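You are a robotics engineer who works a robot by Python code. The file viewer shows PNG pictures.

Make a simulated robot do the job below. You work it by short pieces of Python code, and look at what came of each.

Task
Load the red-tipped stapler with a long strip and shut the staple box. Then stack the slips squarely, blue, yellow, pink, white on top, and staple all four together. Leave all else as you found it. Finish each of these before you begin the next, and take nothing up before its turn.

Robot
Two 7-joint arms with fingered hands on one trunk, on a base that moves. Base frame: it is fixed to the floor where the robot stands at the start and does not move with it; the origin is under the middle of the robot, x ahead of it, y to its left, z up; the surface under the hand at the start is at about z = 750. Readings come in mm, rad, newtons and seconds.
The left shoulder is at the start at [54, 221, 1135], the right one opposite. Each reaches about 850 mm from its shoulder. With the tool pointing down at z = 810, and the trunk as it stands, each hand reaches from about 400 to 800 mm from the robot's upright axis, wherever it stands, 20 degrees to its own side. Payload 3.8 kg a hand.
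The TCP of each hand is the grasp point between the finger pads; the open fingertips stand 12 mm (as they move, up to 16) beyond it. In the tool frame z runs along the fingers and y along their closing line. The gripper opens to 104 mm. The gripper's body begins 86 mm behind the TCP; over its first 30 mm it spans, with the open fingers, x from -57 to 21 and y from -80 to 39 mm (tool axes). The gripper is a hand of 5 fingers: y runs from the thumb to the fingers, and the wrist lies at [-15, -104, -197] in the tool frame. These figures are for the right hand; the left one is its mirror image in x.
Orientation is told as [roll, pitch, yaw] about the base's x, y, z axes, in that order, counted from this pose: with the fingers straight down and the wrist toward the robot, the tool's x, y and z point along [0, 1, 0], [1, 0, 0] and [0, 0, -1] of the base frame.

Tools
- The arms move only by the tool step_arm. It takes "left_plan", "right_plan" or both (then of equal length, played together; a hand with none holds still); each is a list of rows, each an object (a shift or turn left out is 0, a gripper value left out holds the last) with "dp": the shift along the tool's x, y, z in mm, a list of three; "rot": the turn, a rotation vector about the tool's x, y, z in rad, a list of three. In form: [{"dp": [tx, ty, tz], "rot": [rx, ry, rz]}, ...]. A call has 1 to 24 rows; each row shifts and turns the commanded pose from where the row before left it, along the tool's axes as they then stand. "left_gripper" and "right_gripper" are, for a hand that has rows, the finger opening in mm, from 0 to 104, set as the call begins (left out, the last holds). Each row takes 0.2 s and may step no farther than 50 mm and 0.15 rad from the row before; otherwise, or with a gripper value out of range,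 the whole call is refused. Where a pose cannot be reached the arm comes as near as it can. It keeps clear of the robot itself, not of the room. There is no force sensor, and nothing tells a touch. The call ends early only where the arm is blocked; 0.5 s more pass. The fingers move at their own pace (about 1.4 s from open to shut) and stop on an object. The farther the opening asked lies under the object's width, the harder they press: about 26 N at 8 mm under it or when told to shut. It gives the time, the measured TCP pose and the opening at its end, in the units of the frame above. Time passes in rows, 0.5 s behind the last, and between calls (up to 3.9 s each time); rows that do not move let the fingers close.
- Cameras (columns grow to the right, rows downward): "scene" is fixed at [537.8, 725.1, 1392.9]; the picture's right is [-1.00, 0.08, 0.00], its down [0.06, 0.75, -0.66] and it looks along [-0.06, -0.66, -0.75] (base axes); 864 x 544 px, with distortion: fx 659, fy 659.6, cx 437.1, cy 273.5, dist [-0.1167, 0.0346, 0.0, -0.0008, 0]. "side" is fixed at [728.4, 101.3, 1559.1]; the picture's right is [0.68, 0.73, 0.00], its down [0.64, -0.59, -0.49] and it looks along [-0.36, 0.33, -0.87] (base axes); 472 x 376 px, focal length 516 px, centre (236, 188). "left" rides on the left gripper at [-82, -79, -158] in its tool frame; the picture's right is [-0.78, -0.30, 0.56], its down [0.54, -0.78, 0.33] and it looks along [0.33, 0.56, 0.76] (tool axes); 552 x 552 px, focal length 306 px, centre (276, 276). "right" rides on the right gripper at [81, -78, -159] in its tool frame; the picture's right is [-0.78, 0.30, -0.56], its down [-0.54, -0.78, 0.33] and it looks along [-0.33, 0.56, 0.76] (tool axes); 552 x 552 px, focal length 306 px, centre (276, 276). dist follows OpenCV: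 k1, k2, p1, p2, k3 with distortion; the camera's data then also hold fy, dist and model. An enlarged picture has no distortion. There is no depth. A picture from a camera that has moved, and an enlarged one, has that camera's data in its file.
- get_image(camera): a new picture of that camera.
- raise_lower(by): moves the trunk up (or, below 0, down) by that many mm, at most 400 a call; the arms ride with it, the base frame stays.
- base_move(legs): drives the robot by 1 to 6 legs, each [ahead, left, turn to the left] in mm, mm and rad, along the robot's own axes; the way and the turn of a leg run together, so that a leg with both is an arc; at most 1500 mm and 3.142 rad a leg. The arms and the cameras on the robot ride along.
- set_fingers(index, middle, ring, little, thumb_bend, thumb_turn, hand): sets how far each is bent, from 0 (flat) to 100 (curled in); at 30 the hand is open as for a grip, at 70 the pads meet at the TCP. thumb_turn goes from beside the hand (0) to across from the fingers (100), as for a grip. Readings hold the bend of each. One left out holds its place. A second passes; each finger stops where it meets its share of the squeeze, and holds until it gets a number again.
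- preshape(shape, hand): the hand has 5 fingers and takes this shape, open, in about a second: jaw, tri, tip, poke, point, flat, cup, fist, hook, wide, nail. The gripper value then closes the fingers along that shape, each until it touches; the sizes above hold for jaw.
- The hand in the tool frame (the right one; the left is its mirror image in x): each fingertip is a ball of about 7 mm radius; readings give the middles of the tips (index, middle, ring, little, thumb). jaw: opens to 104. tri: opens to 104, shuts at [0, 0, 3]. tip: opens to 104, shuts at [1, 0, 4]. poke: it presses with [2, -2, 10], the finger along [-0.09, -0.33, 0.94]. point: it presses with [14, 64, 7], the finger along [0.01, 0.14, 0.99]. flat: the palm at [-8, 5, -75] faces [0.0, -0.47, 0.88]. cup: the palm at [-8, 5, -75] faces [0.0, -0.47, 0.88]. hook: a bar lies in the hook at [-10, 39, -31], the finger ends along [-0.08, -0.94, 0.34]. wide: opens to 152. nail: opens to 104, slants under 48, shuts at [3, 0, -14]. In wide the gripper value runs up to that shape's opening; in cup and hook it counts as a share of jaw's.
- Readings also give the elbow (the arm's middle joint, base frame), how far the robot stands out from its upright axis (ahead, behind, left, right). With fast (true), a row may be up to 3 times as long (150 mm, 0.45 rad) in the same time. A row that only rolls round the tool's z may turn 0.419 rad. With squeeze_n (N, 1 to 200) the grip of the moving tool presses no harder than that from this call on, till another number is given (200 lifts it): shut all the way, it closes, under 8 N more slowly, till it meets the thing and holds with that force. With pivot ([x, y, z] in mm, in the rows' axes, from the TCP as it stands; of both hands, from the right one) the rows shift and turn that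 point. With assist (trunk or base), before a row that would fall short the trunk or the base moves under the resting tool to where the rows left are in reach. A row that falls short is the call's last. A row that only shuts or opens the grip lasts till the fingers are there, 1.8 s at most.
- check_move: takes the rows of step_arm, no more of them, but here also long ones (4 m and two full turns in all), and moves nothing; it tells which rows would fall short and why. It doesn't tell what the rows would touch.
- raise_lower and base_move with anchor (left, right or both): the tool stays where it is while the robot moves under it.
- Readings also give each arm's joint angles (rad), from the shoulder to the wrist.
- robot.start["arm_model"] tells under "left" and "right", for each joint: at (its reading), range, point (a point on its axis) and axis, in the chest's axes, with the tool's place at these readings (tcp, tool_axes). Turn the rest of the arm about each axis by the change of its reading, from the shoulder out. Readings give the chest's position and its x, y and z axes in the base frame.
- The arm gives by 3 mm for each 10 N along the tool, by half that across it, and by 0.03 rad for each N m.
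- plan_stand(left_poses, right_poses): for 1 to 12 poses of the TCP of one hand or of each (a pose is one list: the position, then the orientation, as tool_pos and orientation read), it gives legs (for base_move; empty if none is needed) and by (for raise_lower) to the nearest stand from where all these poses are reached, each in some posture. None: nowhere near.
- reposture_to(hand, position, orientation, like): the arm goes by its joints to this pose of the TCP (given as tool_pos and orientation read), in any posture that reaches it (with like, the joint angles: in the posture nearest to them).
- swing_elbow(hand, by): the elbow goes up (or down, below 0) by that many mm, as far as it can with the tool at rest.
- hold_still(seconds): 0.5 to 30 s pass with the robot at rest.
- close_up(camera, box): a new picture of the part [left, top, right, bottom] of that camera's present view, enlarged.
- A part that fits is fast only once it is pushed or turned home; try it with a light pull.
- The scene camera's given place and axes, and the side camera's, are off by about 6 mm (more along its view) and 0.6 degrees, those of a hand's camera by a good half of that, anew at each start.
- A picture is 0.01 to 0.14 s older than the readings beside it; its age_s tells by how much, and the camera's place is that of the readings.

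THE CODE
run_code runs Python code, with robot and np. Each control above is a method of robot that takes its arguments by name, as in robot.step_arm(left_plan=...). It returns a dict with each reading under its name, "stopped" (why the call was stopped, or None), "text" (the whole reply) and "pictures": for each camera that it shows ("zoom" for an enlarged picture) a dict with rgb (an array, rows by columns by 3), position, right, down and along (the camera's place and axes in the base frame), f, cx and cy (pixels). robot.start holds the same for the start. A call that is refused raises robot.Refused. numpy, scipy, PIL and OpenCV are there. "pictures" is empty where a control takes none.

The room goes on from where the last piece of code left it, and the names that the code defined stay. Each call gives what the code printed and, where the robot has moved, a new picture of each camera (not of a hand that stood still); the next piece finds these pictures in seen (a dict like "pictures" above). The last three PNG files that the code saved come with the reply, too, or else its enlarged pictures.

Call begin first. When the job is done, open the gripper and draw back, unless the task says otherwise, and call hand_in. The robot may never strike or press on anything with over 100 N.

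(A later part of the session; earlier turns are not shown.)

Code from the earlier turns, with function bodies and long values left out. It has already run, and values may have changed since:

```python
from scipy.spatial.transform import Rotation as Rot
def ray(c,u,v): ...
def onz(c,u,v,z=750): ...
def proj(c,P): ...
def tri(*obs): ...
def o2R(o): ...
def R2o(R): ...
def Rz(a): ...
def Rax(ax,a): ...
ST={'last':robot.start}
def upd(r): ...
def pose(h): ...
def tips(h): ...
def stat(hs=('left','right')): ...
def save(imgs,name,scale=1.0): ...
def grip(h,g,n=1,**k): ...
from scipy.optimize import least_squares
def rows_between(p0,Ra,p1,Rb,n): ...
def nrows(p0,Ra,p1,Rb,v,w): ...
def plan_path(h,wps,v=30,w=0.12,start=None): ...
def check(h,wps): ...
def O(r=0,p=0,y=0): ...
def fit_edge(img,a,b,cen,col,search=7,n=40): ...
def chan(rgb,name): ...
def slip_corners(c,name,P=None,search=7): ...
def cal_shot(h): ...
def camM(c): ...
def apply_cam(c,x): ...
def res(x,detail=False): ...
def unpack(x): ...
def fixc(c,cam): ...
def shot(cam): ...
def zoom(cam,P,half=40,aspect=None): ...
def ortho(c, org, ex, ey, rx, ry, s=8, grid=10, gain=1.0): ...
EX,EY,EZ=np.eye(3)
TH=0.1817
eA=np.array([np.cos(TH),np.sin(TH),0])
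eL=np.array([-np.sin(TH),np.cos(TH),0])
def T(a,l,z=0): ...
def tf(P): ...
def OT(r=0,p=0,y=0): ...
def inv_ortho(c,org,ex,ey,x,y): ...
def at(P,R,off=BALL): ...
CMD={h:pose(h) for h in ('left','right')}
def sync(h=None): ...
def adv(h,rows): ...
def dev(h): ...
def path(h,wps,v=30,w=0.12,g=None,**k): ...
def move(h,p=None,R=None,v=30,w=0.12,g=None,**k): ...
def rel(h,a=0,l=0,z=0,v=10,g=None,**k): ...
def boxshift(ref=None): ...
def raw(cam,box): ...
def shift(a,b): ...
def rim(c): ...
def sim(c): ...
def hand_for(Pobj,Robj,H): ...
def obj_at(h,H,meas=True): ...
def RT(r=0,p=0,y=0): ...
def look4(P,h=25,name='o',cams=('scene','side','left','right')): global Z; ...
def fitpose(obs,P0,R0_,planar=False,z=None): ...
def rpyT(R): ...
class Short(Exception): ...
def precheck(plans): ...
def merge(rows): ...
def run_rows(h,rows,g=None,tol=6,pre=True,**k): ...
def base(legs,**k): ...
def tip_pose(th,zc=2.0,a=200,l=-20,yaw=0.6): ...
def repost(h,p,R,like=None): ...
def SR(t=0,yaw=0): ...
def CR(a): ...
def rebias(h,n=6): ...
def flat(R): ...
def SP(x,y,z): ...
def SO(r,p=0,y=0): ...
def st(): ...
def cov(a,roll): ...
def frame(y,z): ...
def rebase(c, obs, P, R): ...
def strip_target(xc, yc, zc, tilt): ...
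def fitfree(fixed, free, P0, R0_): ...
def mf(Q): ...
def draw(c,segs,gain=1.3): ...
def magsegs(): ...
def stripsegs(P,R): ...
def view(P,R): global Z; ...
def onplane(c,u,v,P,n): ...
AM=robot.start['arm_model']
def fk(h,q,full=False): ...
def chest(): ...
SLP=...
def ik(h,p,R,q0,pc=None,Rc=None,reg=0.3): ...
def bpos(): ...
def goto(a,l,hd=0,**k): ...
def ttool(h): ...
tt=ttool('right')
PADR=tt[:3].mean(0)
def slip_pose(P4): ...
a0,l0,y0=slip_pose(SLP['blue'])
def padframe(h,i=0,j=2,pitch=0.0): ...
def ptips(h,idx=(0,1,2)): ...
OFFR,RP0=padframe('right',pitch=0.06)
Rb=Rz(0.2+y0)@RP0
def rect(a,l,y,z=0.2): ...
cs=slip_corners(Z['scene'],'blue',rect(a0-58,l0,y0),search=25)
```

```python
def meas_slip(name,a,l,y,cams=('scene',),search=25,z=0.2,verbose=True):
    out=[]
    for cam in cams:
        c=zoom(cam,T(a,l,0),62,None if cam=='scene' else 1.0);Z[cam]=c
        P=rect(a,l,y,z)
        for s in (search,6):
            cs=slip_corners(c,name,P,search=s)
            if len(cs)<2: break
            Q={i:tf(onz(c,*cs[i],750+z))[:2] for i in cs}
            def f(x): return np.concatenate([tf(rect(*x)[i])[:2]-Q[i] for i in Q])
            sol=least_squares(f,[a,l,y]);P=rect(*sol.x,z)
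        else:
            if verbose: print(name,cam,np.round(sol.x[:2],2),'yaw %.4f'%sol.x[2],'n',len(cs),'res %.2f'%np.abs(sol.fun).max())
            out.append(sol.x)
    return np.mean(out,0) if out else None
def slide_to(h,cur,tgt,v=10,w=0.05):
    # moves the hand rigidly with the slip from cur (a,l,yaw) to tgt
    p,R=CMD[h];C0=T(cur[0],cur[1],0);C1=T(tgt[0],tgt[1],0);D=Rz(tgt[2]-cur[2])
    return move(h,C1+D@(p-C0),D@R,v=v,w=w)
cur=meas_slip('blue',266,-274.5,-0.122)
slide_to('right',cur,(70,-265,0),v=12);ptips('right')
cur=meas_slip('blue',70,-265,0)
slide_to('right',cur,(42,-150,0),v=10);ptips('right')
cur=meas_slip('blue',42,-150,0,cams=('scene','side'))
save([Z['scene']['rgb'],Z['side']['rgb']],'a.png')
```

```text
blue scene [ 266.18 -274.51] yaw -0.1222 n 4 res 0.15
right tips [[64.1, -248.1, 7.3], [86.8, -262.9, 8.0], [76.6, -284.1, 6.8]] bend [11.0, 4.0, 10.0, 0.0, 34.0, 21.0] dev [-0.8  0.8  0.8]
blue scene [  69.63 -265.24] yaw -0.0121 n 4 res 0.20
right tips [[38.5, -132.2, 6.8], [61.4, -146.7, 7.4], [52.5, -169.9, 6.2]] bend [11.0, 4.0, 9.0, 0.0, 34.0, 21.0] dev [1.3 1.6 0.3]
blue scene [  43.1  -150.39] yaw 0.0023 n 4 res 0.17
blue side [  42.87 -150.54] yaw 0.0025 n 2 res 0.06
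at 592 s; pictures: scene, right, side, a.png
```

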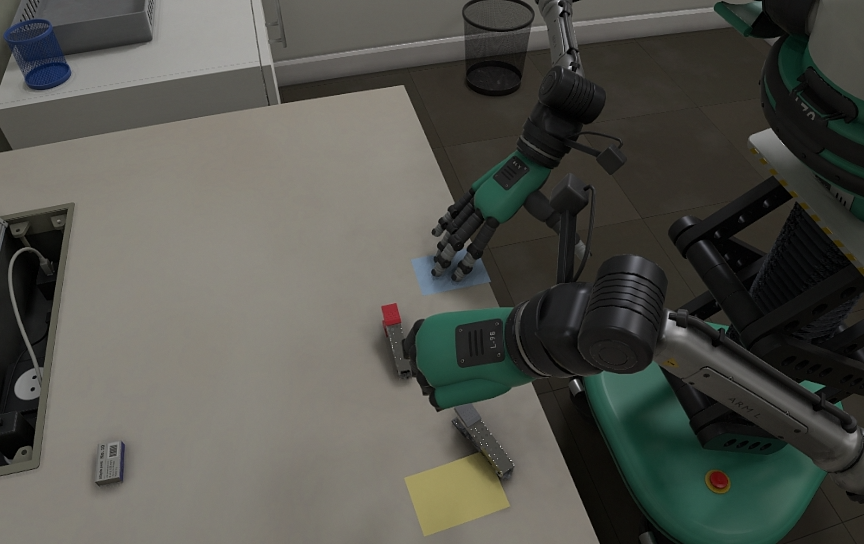

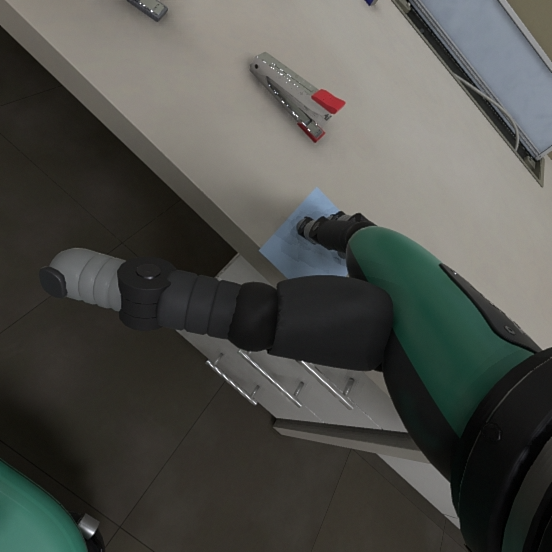

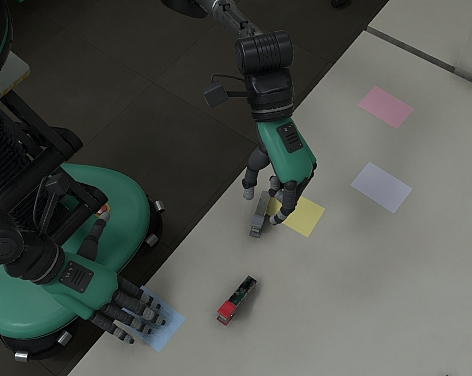

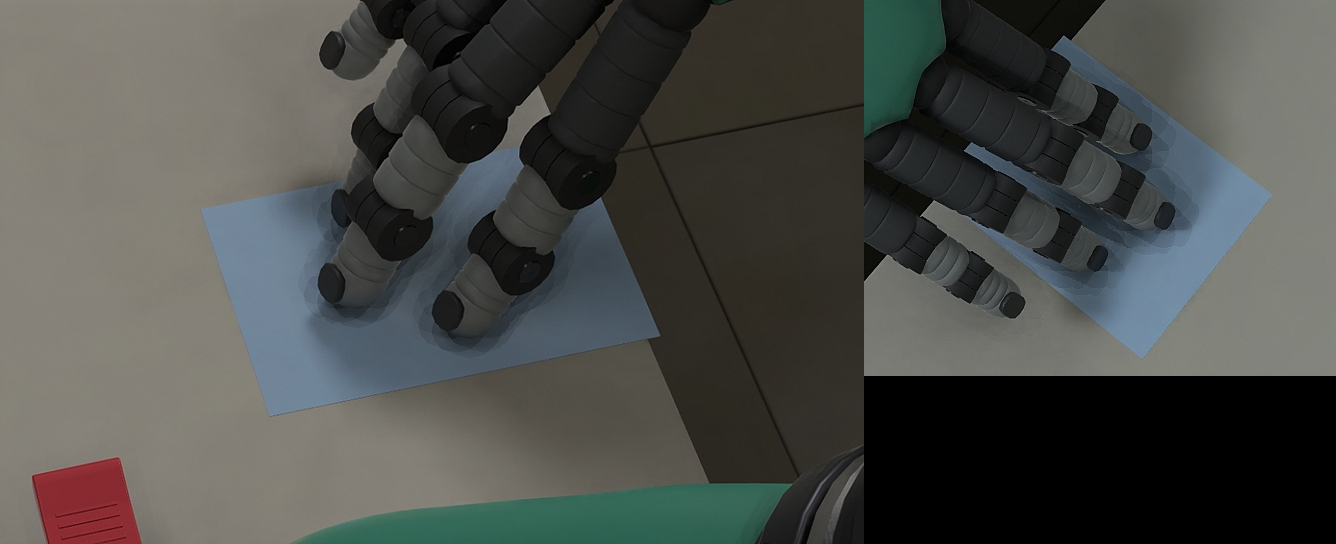

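```python
slide_to('right',cur,(38.5,-150.4,0.0),v=2)
rel('right',z=8,v=3);rel('right',z=50,v=15)
move('right',CMD['right'][0]-130*eL+30*EZ,None,v=30)
BL=meas_slip('blue',38.5,-150,0,cams=('scene','side'))
move('left',T(60,330,150),OT(0,0,0),v=30,w=0.1)
c1=zoom('scene',T(95,130,5),75);c2=zoom('side',T(95,130,5),75,1.0)
save([np.clip(c1['rgb']*1.2,0,255),c2['rgb']],'a.png')
save([ortho(c,T(0,0,0),-eL,eA,(-200,-40),(40,190),s=4,gain=1.25) for c in (c1,c2)],'b.png')
```

```text
right off by [-2.51  2.87 -0.43] [ 4.24 -2.54 -2.28]
blue scene [  33.41 -146.11] yaw 0.0487 n 4 res 0.17
blue side [  33.13 -146.22] yaw 0.0490 n 4 res 0.08
at 599 s; pictures: scene, right, left, side, a.png, b.png
```

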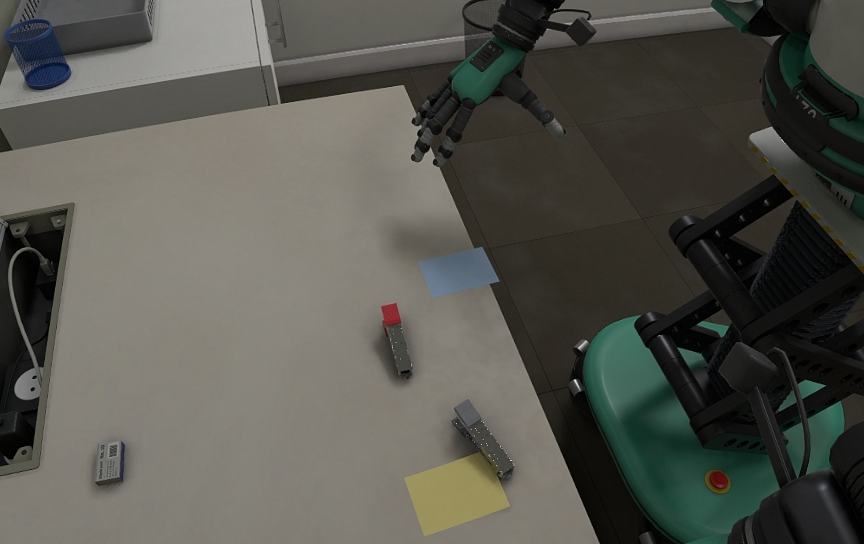

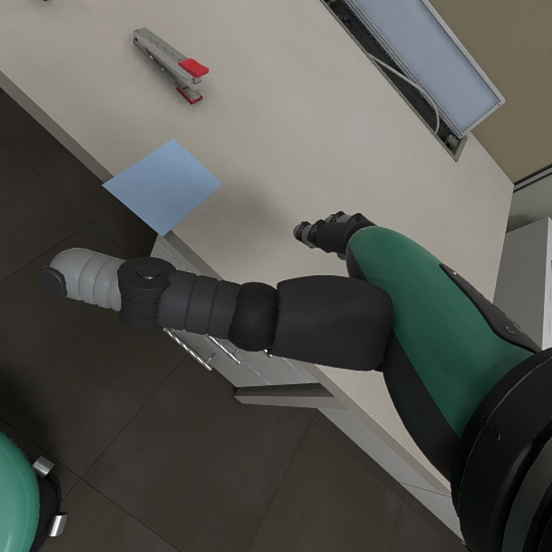

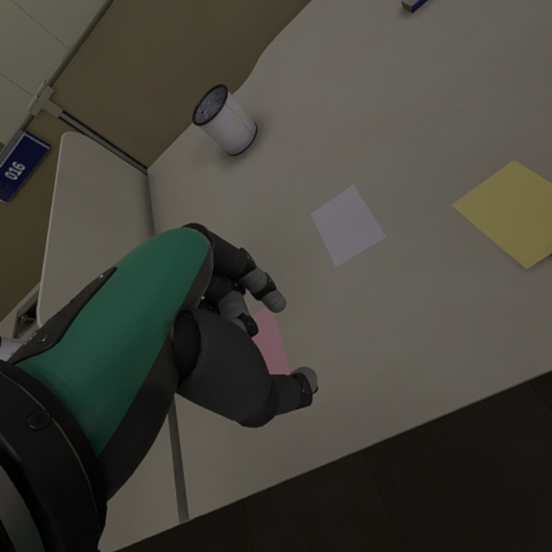

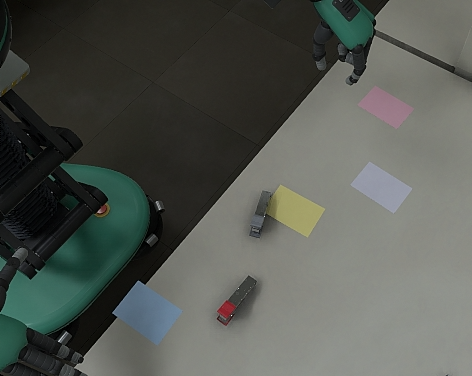

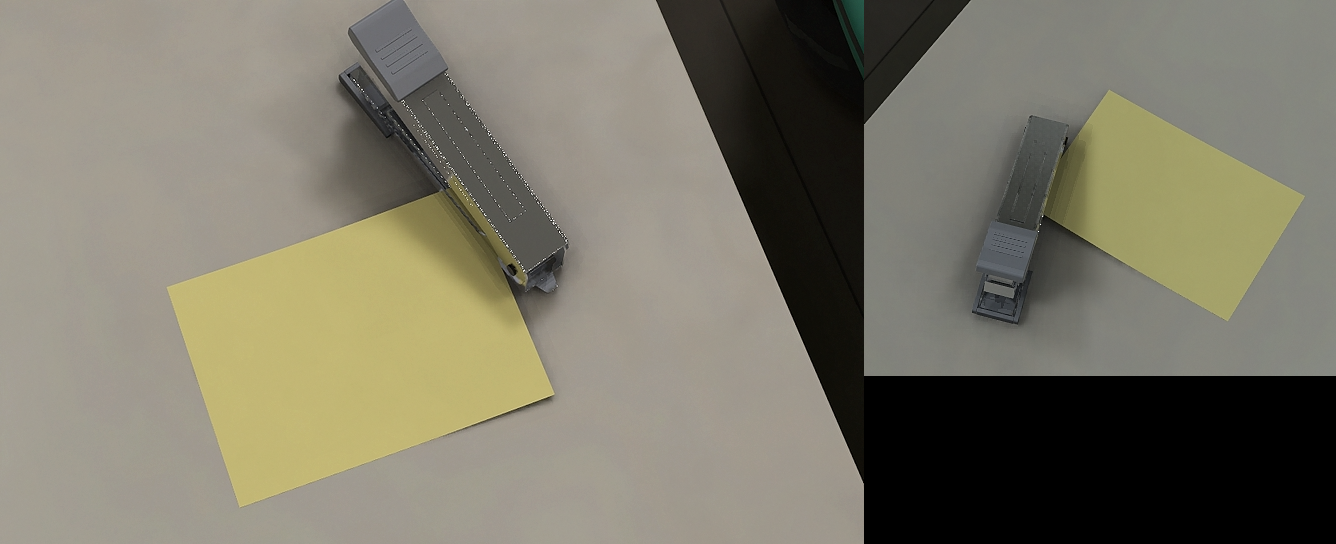

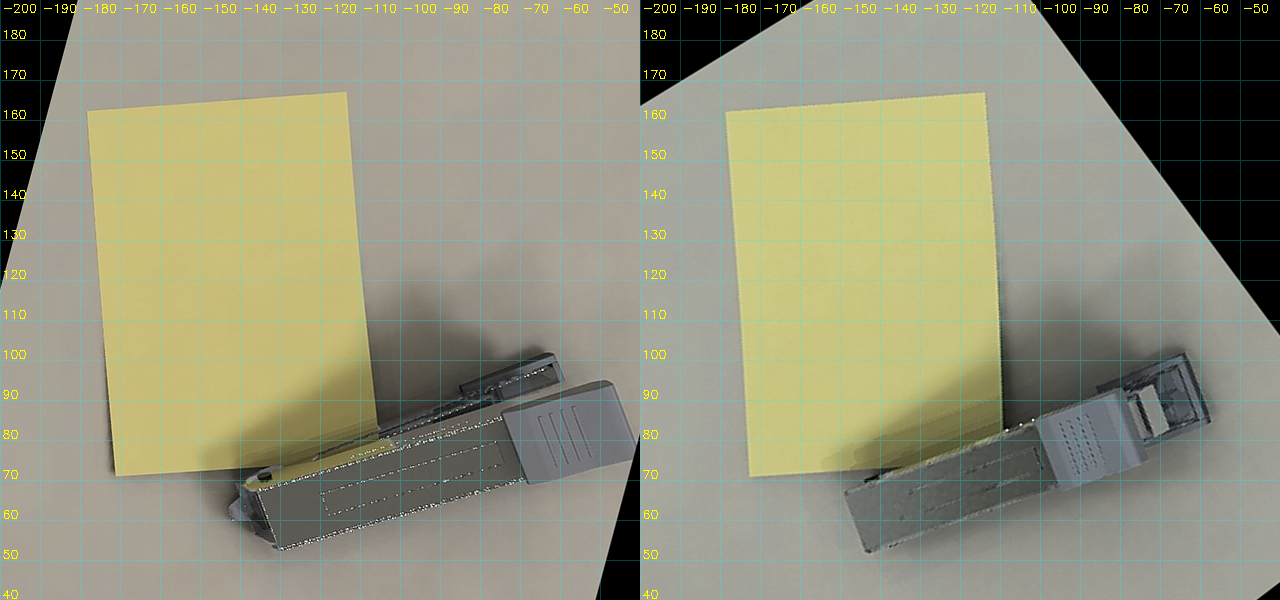

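```python
goto(-500,20)
run_rows('left',[{'dp':[0,0,0]}],squeeze_n=10)
upd(robot.preshape(shape='flat',hand='left'))
for i in range(2): upd(robot.set_fingers(index=10,middle=3,ring=10,little=0,thumb_bend=25,thumb_turn=20,hand='left'))
upd(robot.hold_still(seconds=1.5))
print(ttool('left'),ST['last']['left_bend'])
OFFL,LP0=padframe('left',pitch=0.06)
a0,l0,y0=slip_pose(SLP['yellow'])
Ry_=Rz(-0.25+y0)@LP0
path('left',[(at(T(a0+16,l0+3,80),Ry_,OFFL),Ry_),(at(T(a0+16,l0+3,22),Ry_,OFFL),Ry_)],v=25,w=0.1)
rebias('left',4);ptips('left',range(5))
look4(T(a0,l0,5),90,'o',cams=('side','left'))
```

```text
base at [-499.14   14.27    0.01]
[[ -9.4  87.  -13.6]
 [ 11.1 102.2 -16.2]
 [ 30.6  87.4 -12.5]
 [ 55.   76.  -36.5]
 [-99.3 -47.7 -57.3]] [8.0, 3.0, 10.0, 0.0, 1.0, 21.0]
rebias left [1.29 1.88 1.11]
left tips [[133.4, 127.8, 24.3], [152.1, 146.2, 25.0], [139.4, 169.0, 23.1], [134.8, 193.1, 47.9], [-12.2, 61.2, 71.0]] bend [7.0, 3.0, 10.0, 0.0, 0.0, 21.0] dev [ 0.4  0.8 -0.9]
at 612 s; pictures: scene, right, left, side, o1.png
```

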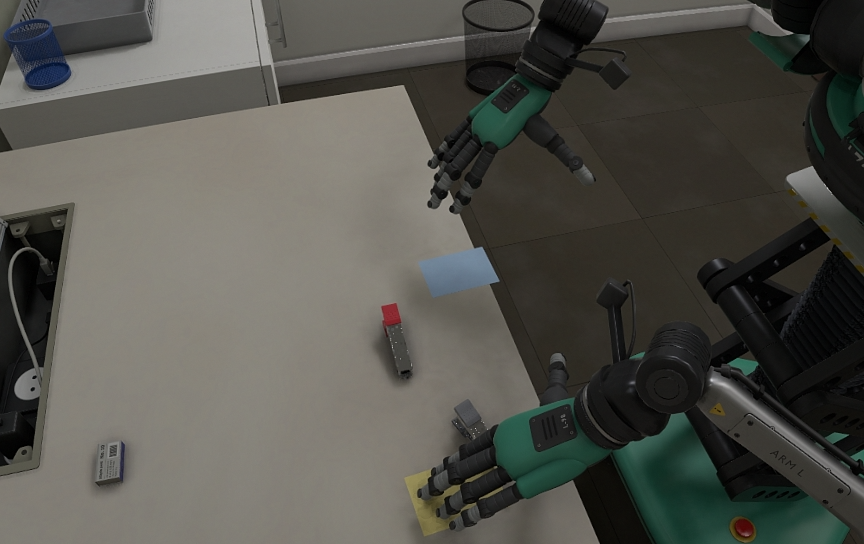

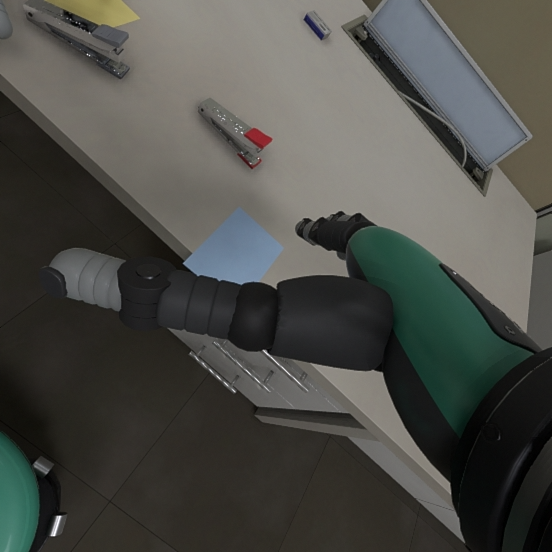

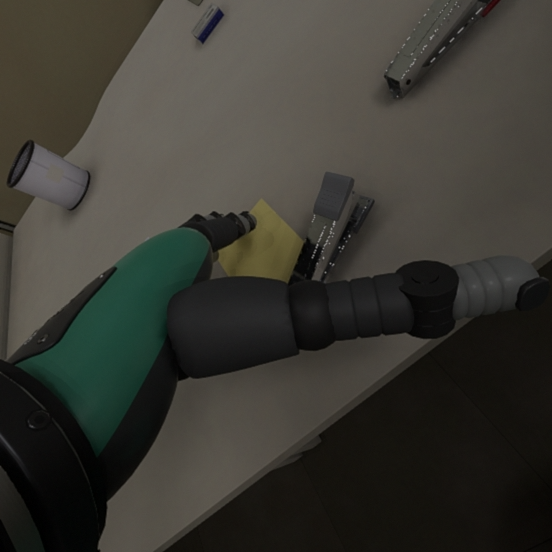

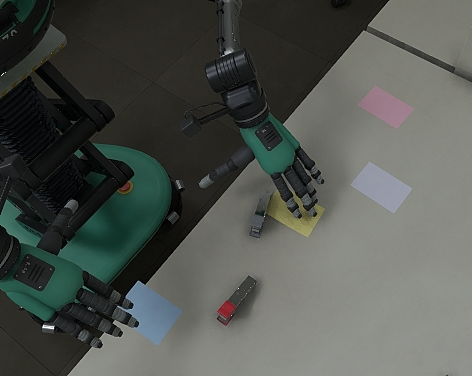

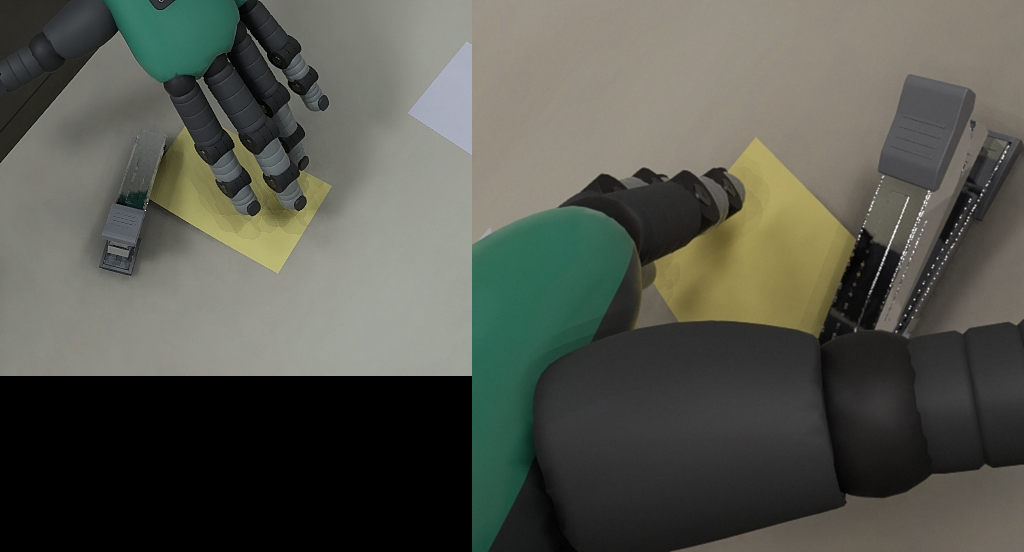

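```python
for z in (10,7,5):
    move('left',at(T(a0+16,l0+2,z),Ry_,OFFL),Ry_,v=3);print(z,end=' ');ptips('left')
slide_to('left',(a0,l0,y0),(a0+14,l0+8,y0),v=3);ptips('left')
cur=meas_slip('yellow',a0+14,l0+8,y0,cams=('scene','side'))
save([Z['scene']['rgb'],Z['side']['rgb']],'a.png')
```

```text
10 left tips [[130.3, 124.0, 9.8], [149.2, 142.2, 10.3], [136.6, 165.1, 8.4]] bend [7.0, 3.0, 10.0, 0.0, 0.0, 21.0] dev [-1.   0.  -1.9]
7 left tips [[131.8, 124.0, 7.7], [150.7, 142.2, 8.2], [138.9, 163.4, 6.4]] bend [7.0, 3.0, 10.0, 0.0, 0.0, 21.0] dev [ 0.4  0.1 -0.7]
5 left tips [[131.7, 124.2, 9.3], [150.5, 142.5, 9.8], [138.7, 163.7, 7.9]] bend [7.0, 3.0, 10.0, 0.0, 0.0, 21.0] dev [0.4 0.2 2.3]
left tips [[145.9, 130.6, 6.4], [163.8, 149.4, 8.0], [152.0, 170.6, 6.1]] bend [7.0, 3.0, 9.0, 0.0, 0.0, 21.0] dev [-0.4 -0.8  0.7]
yellow side [133.69 150.41] yaw 0.0671 n 2 res 0.05
at 617 s; pictures: scene, left, side, a.png
```

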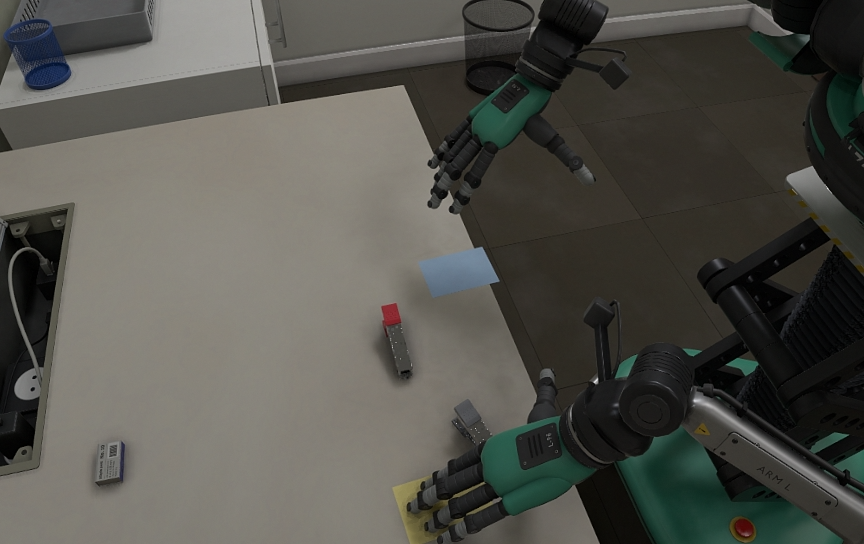

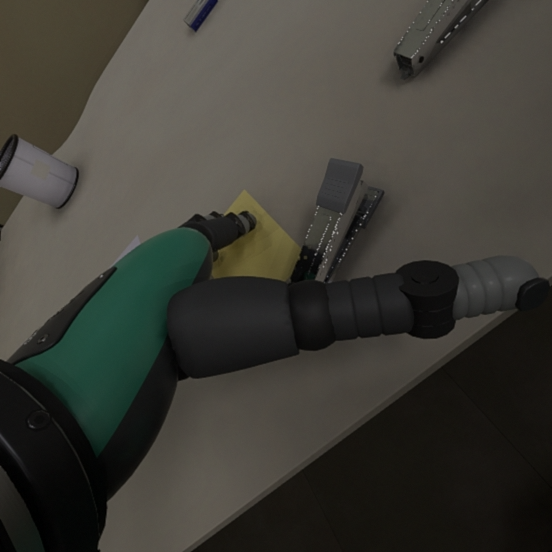

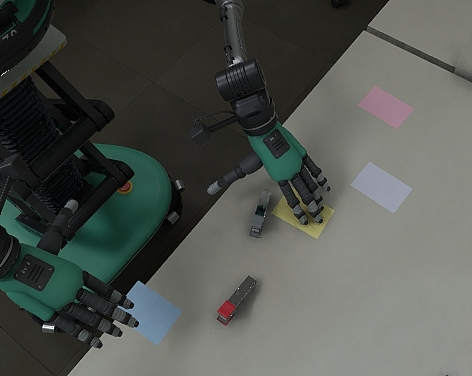

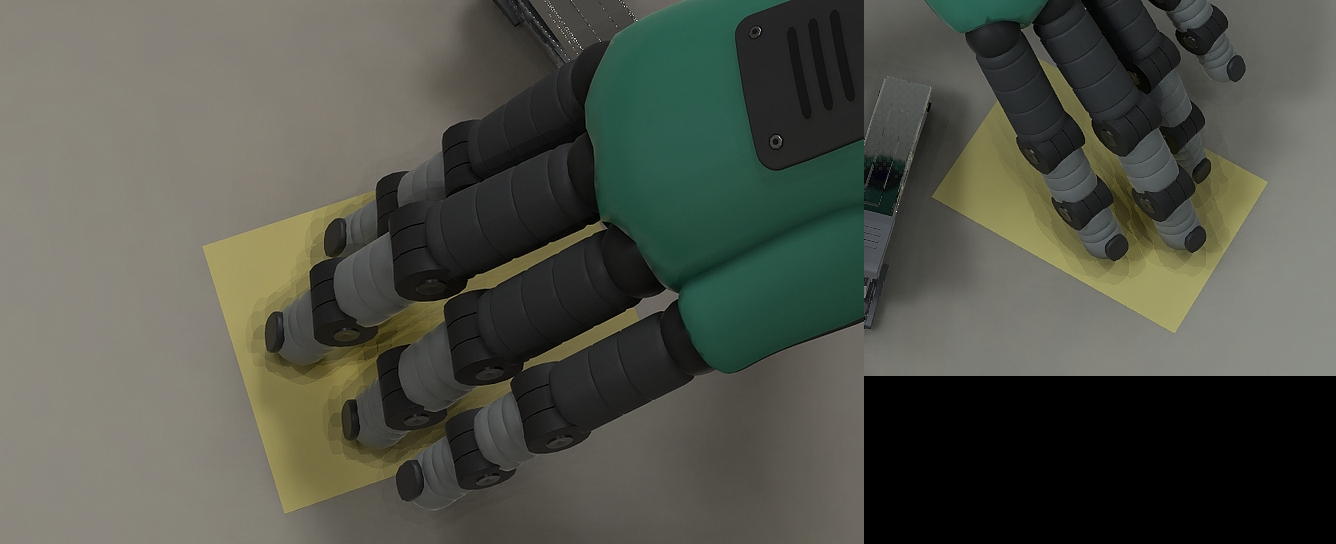

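```python
slide_to('left',cur,(126,185,0.06),v=8)
slide_to('left',(126,185,0.06),(95,222,0.05),v=8)
slide_to('left',(95,222,0.05),(40,222,0.05),v=8);ptips('left')
cur=meas_slip('yellow',40,222,0.05,cams=('side',))
slide_to('left',cur,(19,222,0.049),v=4);ptips('left')
cur=meas_slip('yellow',19,222,0.05,cams=('side',))
rel('left',z=10,v=3);rel('left',z=60,v=15)
YE=meas_slip('yellow',*cur,cams=('side',))
cl=zoom('left',T(15,222,0),70,1.0)
save([Z['side']['rgb'],np.clip(cl['rgb']*1.5,0,255)],'a.png')
```

```text
left tips [[52.9, 202.0, 5.6], [71.2, 220.5, 7.2], [59.8, 241.9, 5.4]] bend [7.0, 3.0, 9.0, 0.0, 0.0, 21.0] dev [ 0.7 -0.6  0.2]
yellow side [ 40.95 221.88] yaw 0.0512 n 2 res 0.05
left tips [[30.8, 202.3, 6.5], [49.0, 220.7, 8.1], [37.6, 242.1, 6.3]] bend [7.0, 3.0, 9.0, 0.0, 0.0, 21.0] dev [ 0.5 -0.7  1.1]
yellow side [ 19.2  222.37] yaw 0.0510 n 2 res 0.24
yellow side [ 13.14 221.14] yaw 0.1047 n 4 res 0.56
at 626 s; pictures: scene, left, side, a.png
```

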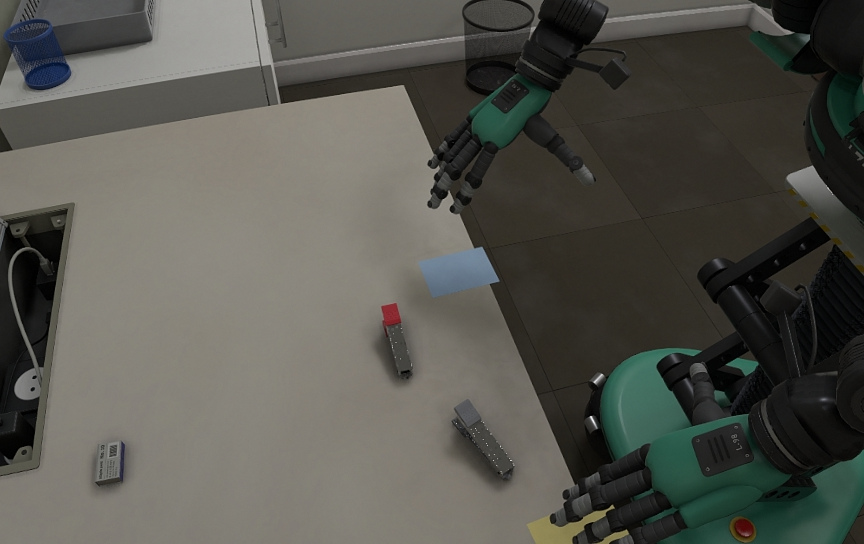

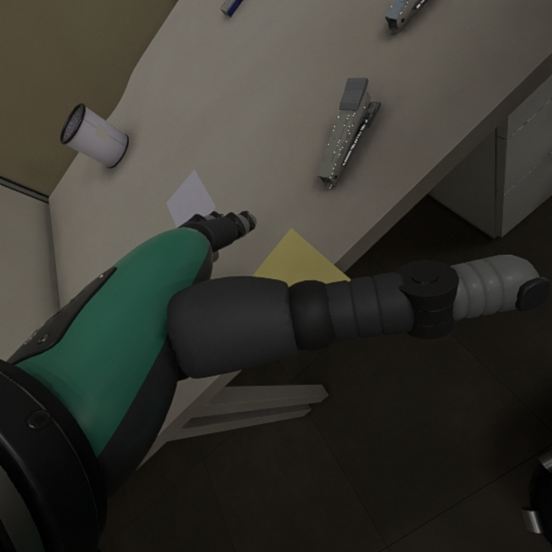

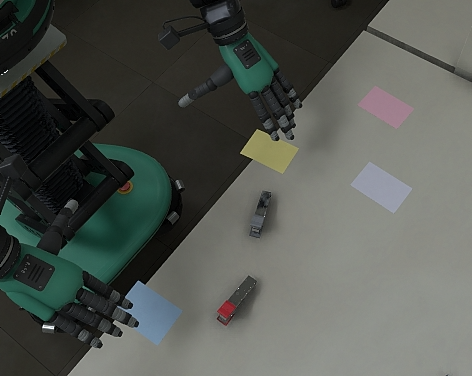

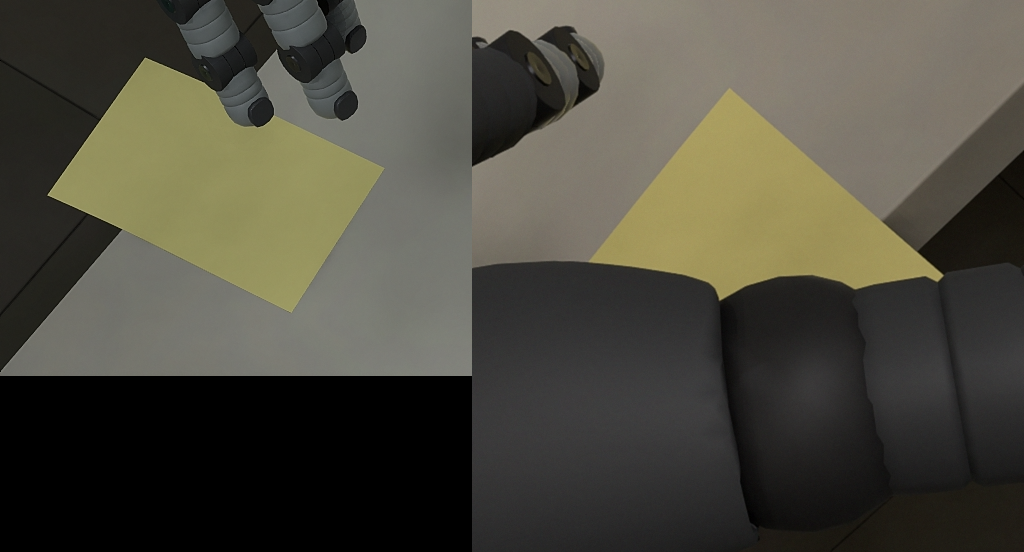

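```python
move('left',T(-110,230,190),OT(0,0,0),v=30,w=0.1)
run_rows('left',[{'dp':[0,0,0]}],squeeze_n=20)
upd(robot.preshape(shape='tri',hand='left'));upd(robot.hold_still(seconds=1.0))
RH=OT(0,-np.pi/2,0)
q,e,pts=ik('left',T(-80,230,130),RH,np.array([0.0,0.12,-0.12,1.55,0.18,1.0,-0.13]));print(q,e)
repost('left',T(-80,230,130),RH,like=[float(x) for x in q])
for g in (40,20,8,0):
    grip('left',g,4,squeeze_n=6 if g<10 else 20);print(g,ST['last']['left_finger_gap']);print(ttool('left'))
```

```text
Traceback (most recent call last):
  File "code18", line 26, in move
    def move(h,p=None,R=None,v=30,w=0.12,g=None,**k): return path(h,[(p,R)],v,w,g,**k)
                                                             ~~~~^^^^^^^^^^^^^^^^^^^^^
  File "code18", line 22, in path
    r=run_rows(h,plan_path(h,wps,v,w,CMD[h]),g,**k)
  File "code36", line 19, in run_rows
    if pre: precheck({h:rows})
            ~~~~~~~~^^^^^^^^^^
  File "code36", line 10, in precheck
    if 'every row is in reach' not in t: raise Short(t[:420])
                                         ^^^^^^^^^^^^^^^^^^^^
Short: left hand would fall short: row 3, 4, 5 (row 3: joint 4 at its end (1 is at the shoulder); short by 19.0 mm and 0.035 rad; the last pose is in reach with the trunk moved by -100.0 mm; with assist the robot looks for a place from which the rows are in reach)
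left fingertips at the last pose, as now bent (base frame): [[339.0, 509.0, 956.0], [349.0, 532.0, 957.0], [331.0, 549.0, 954.0], [316.0, 571.0, 977.0], [221.0, 3
at 626 s; pictures: scene, side
```

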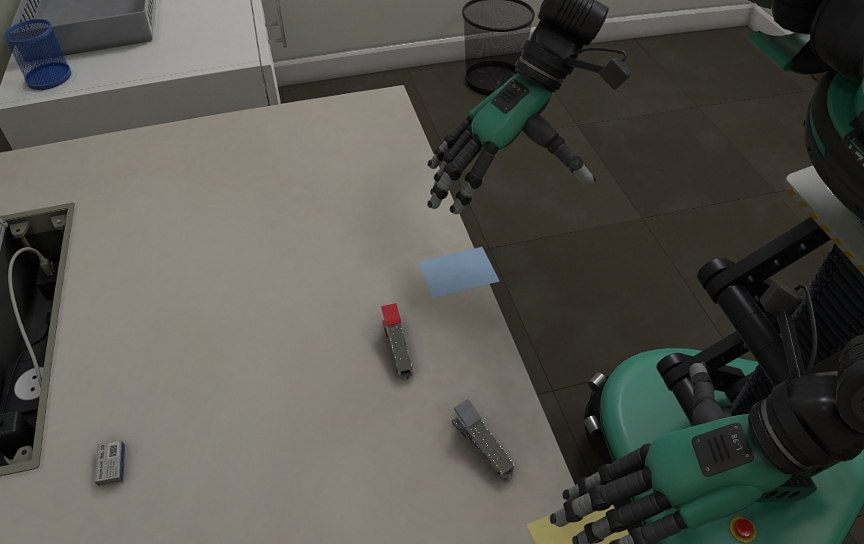

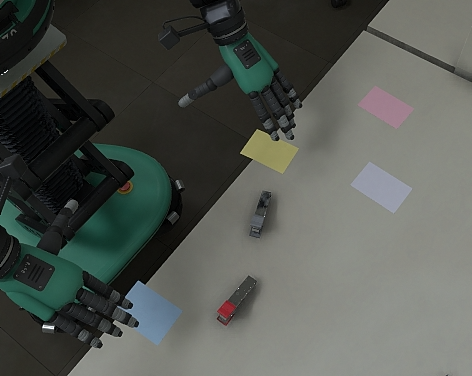

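```python
goto(-575,14)
rel('left',z=40,v=20)
run_rows('left',[{'dp':[0,0,0]}],squeeze_n=20)
upd(robot.preshape(shape='tri',hand='left'));upd(robot.hold_still(seconds=1.0))
stat('left')
RH=OT(0,-np.pi/2,0)
q,e,pts=ik('left',T(-100,230,110),RH,np.array([0.0,0.12,-0.12,1.55,0.18,1.0,-0.13]));print(q,e)
repost('left',T(-100,230,110),RH,like=[float(x) for x in q])
for g in (40,20,8,0):
    grip('left',g,4,squeeze_n=6 if g<10 else 20);print(g,ST['last']['left_finger_gap']);print(ttool('left'))
```

```text
base at [-574.12   12.89    0.  ]
left [229.2, 499.1, 857.2] [0.027, 0.066, -0.014] gap 98.4 tri [30.0, 30.0, 95.0, 96.0, 34.0, 97.0] q [0.777, 1.251, -0.532, 2.402, 0.99, -1.389, 0.763] elb [-111.0, 715.4, 992.0]
base [-167.5, 204.5, 0.186] chest [-129.6, 212.9, 1081.0] t 631.1
[-0.31  0.14 -0.04  2.05  0.22  0.72 -0.15] 0.0005396042887398643
code131:8: UserWarning: Gimbal lock detected. Setting third angle to zero since it is not possible to uniquely determine all angles.
  repost('left',T(-100,230,110),RH,like=[float(x) for x in q])
Traceback (most recent call last):
  File "code131", line 8, in <module>
    repost('left',T(-100,230,110),RH,like=[float(x) for x in q])
    ~~~~~~^^^^^^^^^^^^^^^^^^^^^^^^^^^^^^^^^^^^^^^^^^^^^^^^^^^^^^
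  File "code47", line 5, in repost
    r=upd(robot.reposture_to(**kw));CMD[h]=(np.array(p,float),R);print('repost',dev(h),r[h+'_joint angles'])
          ~~~~~~~~~~~~~~~~~~^^^^^^
Refused: it found no way there; nothing moved
at 631 s; pictures: scene, right, left, side
```

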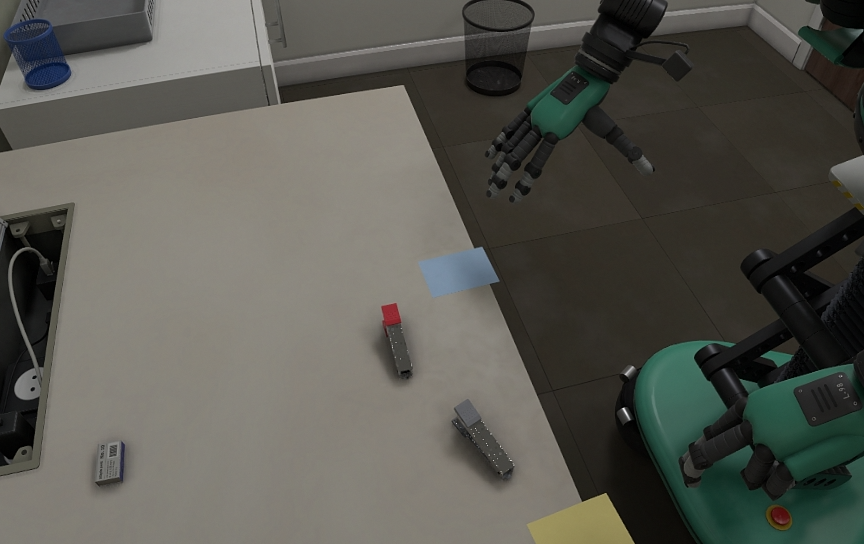

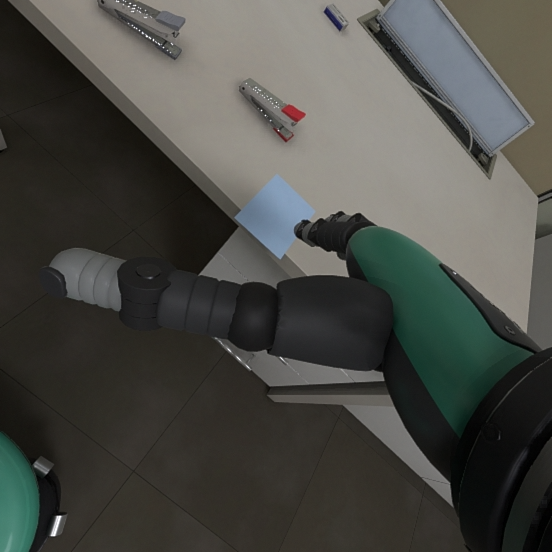

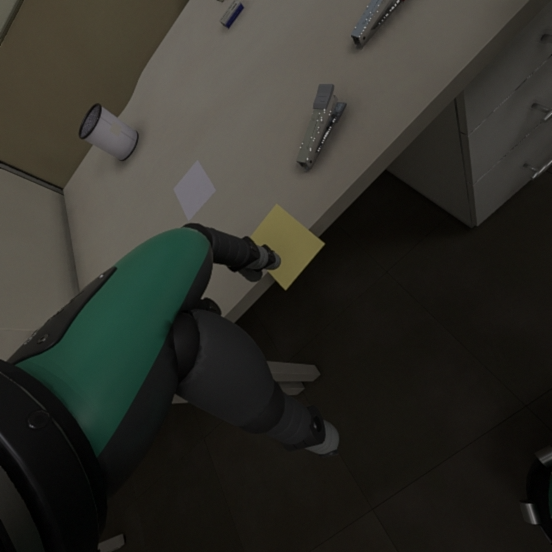

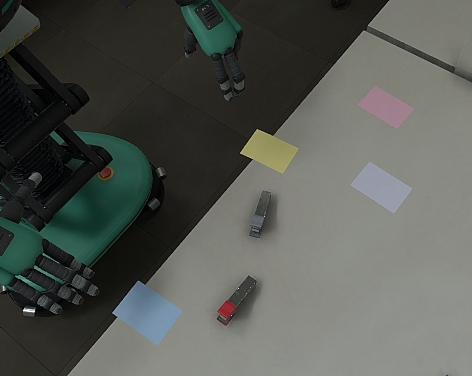

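```python
def qnow(h): return np.array(ST['last'][h+'_joint angles'])
def repost_q(h,q):
    pc,Rc=chest();p,R=fk(h,q);repost(h,pc+Rc@p,Rc@R,like=[float(x) for x in q])
q0=qnow('left');q1,e,_=ik('left',T(-100,230,110),OT(0,-1.5,0),np.array([-0.3,0.14,-0.04,2.05,0.22,0.72,-0.15]))
pc,Rc=chest()
for s in np.linspace(0,1,6):
    p,R=fk('left',q0+(q1-q0)*s);print(s,tf(pc+Rc@p).round(0),R2o(Rz(-TH)@Rc@R))
```

```text
0.0 [-129.  232.  109.] [ 0.03  0.06 -0.19]
0.2 [-85. 141. 110.] [-0.17 -0.28 -0.41]
0.4 [-53.  96. 132.] [-0.29 -0.67 -0.42]
0.6000000000000001 [-36. 109. 147.] [-0.37 -1.03 -0.24]
0.8 [-47. 164. 139.] [-0.44 -1.3   0.09]
1.0 [-100.  230.  110.] [-0.  -1.5  0. ]
at 631 s; pictures: none, as the robot has not moved
```

```python
try:
    repost('left',T(-100,230,110),OT(0,-1.5,0),like=[float(x) for x in q1])
except robot.Refused as ex:
    print('refused',ex)
    for s in (0.35,0.7,1.0):
        repost_q('left',q0+(q1-q0)*s)
stat('left')
for g in (40,20,8,0):
    grip('left',g,4,squeeze_n=6 if g<10 else 20);print(g,ST['last']['left_finger_gap']);print(ttool('left'))
```

```text
refused it found no way there; nothing moved
repost (array([ 1.24, -0.44, -0.22]), array([ 1.64, -2.02,  2.61])) [0.513, 1.019, -0.517, 2.295, 0.653, -0.583, 0.644]
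repost (array([ 0.35, -0.75, -1.46]), array([ 3.45, -0.85, -3.03])) [0.96, 1.204, -1.361, 2.203, -1.302, -0.841, 2.435]
Traceback (most recent call last):
  File "code133", line 6, in <module>
    repost_q('left',q0+(q1-q0)*s)
    ~~~~~~~~^^^^^^^^^^^^^^^^^^^^^
  File "code132", line 3, in repost_q
    pc,Rc=chest();p,R=fk(h,q);repost(h,pc+Rc@p,Rc@R,like=[float(x) for x in q])
                              ~~~~~~^^^^^^^^^^^^^^^^^^^^^^^^^^^^^^^^^^^^^^^^^^^
  File "code47", line 5, in repost
    r=upd(robot.reposture_to(**kw));CMD[h]=(np.array(p,float),R);print('repost',dev(h),r[h+'_joint angles'])
          ~~~~~~~~~~~~~~~~~~^^^^^^
Refused: it found no way there; nothing moved
at 636 s; pictures: scene, left, side
```

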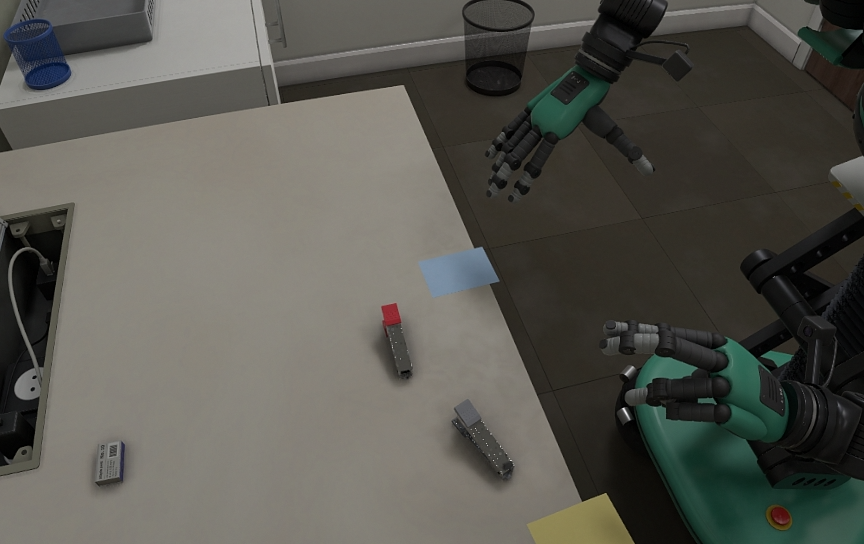

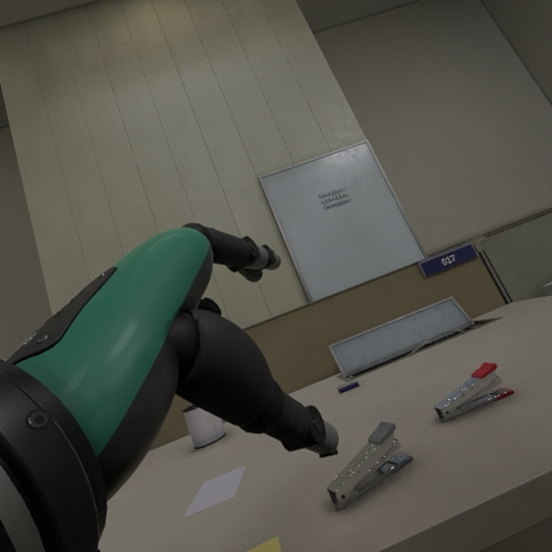

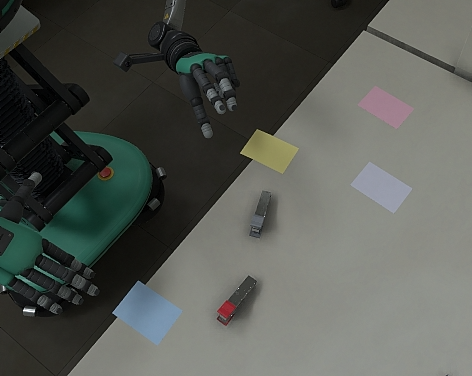

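```python
stat('left')
RH=OT(0,-np.pi/2,0)
print(check('left',[(T(-100,230,110),RH),(T(-80,222,0),RH),(T(-20,222,0),RH)])[:700])
rng=np.random.default_rng(0);sols=[]
rg=np.array(AM['left']['range'])
for i in range(40):
    q,e,pts=ik('left',T(-20,222,0),RH,rng.uniform(rg[:,0],rg[:,1]),reg=0.05)
    if e<1: sols.append((q,tf(pts[3])))
for q,el in sorted(sols,key=lambda s:s[0][1]): print(q,el.round(0))
```

```text
left [338.1, 418.3, 895.9] [-0.4, -1.178, 0.089] gap 98.4 tri [30.0, 30.0, 95.0, 96.0, 34.0, 97.0] q [0.96, 1.204, -1.361, 2.203, -1.302, -0.841, 2.435] elb [-91.1, 711.2, 977.1]
base [-167.5, 204.5, 0.186] chest [-130.4, 212.3, 1079.8] t 635.7
every row is in reach
left fingertips at the last pose, as now bent (base frame): [[343.0, 502.0, 809.0], [341.0, 520.0, 811.0], [280.0, 525.0, 744.0], [271.0, 534.0, 743.0], [341.0, 511.0, 692.0]]
[ 0.13 -0.34  0.39  1.42  2.54 -1.06 -2.78] [-499.  148.   41.]
[ 0.13 -0.34  0.39  1.42  2.54 -1.06 -2.78] [-499.  148.   41.]
[ 0.13 -0.33  0.38  1.42 -0.59  1.06  0.35] [-500.  150.   40.]
[ 0.11 -0.3   0.33  1.42 -0.52  1.04  0.32] [-504.  159.   37.]
[ 0.11 -0.29  0.33  1.42  2.63 -1.04 -2.83] [-504.  160.   37.]
[ 0.11 -0.29  0.33  1.42  2.63 -1.04 -2.83] [-504.  160.   37.]
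[ 0.1  -0.26  0.29  1.42  2.68 -1.02 -2.86] [-507.  168.   35.]
[ 0.08 -0.17  0.19  1.42 -0.3   0.99  0.19] [-514.  191.   31.]
[ 0.08 -0.15  0.16  1.42 -0.27  0.99  0.17] [-515.  196.   30.]
[ 0.08  0.2  -0.21  1.42  0.34  1.   -0.2 ] [-513.  286.   32.]
[ 0.15  0.38 -0.43  1.42 -2.5  -1.08  2.77] [-496.  331.   43.]
[ 0.18  0.44 -0.52  1.42  0.76  1.12 -0.43] [-487.  347.   50.]
[ 0.22  0.5  -0.61  1.42  0.85  1.16 -0.48] [-478.  359.   56.]
[ 0.4   0.65 -0.94  1.42  1.13  1.33 -0.59] [-441.  393.   80.]
[ 0.48  0.69 -1.07  1.42 -1.92 -1.39  2.53] [-426.  401.   90.]
[ 0.53  0.71 -1.14  1.42 -1.87 -1.42  2.52] [-418.  405.   95.]
[ 1.1   0.71 -1.99  1.42  1.78  1.81 -0.64] [-324.  406.  157.]
[ 0.63  0.74 -1.3   1.42  1.37  1.49 -0.64] [-401.  411.  107.]
[ 0.97  0.74 -1.79  1.42 -1.48 -1.72  2.48] [-347.  412.  143.]
[ 0.86  0.76 -1.64  1.42  1.57  1.65 -0.66] [-364.  414.  131.]
[ 0.83  0.76 -1.59  1.42  1.54  1.63 -0.66] [-369.  414.  128.]
[ 0.83  0.76 -1.59  1.42 -1.6  -1.63  2.48] [-369.  414.  128.]
at 636 s; pictures: scene, side
```

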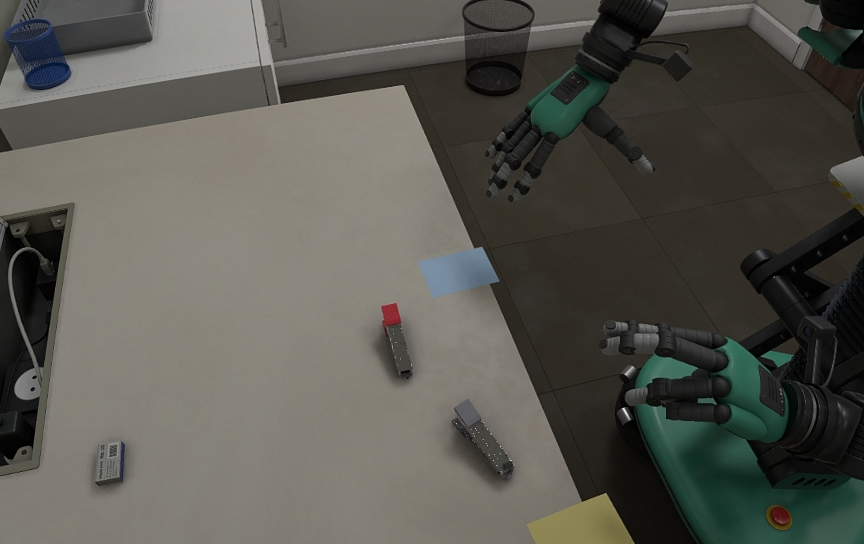

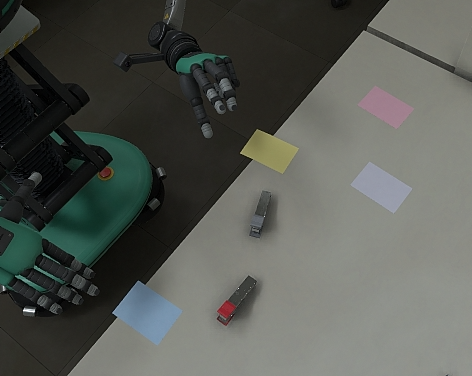

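```python
import warnings;warnings.filterwarnings('ignore')
sync('left')
path('left',[(T(-100,222,100),RH),(T(-85,222,5),RH)],v=20,w=0.08)
stat('left')
for g in (40,20,8,0):
    grip('left',g,4,squeeze_n=6 if g<10 else 20);print(g,ST['last']['left_finger_gap']);print(ttool('left'))
look4(T(-70,222,0),60,'o',cams=('side','left'))
```

```text
left [274.4, 498.2, 757.5] [-1.61, -1.563, 1.795] gap 98.4 tri [30.0, 30.0, 95.0, 96.0, 34.0, 97.0] q [0.665, 0.866, -1.513, 1.623, -1.714, -1.674, 2.388] elb [-81.4, 655.4, 878.9]
base [-167.5, 204.5, 0.186] chest [-130.3, 212.3, 1080.1] t 638.8
40 40.4
[[ -9.2  27.    4.3]
 [  8.7  27.2   4. ]
 [ 25.4  -7.1 -55.1]
 [ 36.2  -8.3 -61.7]
 [ -0.2 -27.9   2.8]]
20 20.8
[[ -9.9  16.2   4.2]
 [  9.6  18.7   4.3]
 [ 25.4  -7.1 -55.1]
 [ 37.3  -7.6 -63.1]
 [  0.9 -18.5   1.9]]
8 6.2
[[ -8.2  10.7   4.6]
 [  8.8  11.    4. ]
 [ 25.4  -7.1 -55.1]
 [ 37.3  -7.6 -63.1]
 [ -0.6 -12.2   2.7]]
0 0.0
[[ -9.3   3.8   4.5]
 [  9.5   3.1   3.1]
 [ 25.2  -6.6 -63.3]
 [ 35.9  -8.  -68.4]
 [  0.1  -4.1   1.7]]
at 646 s; pictures: scene, left, side, o1.png
```

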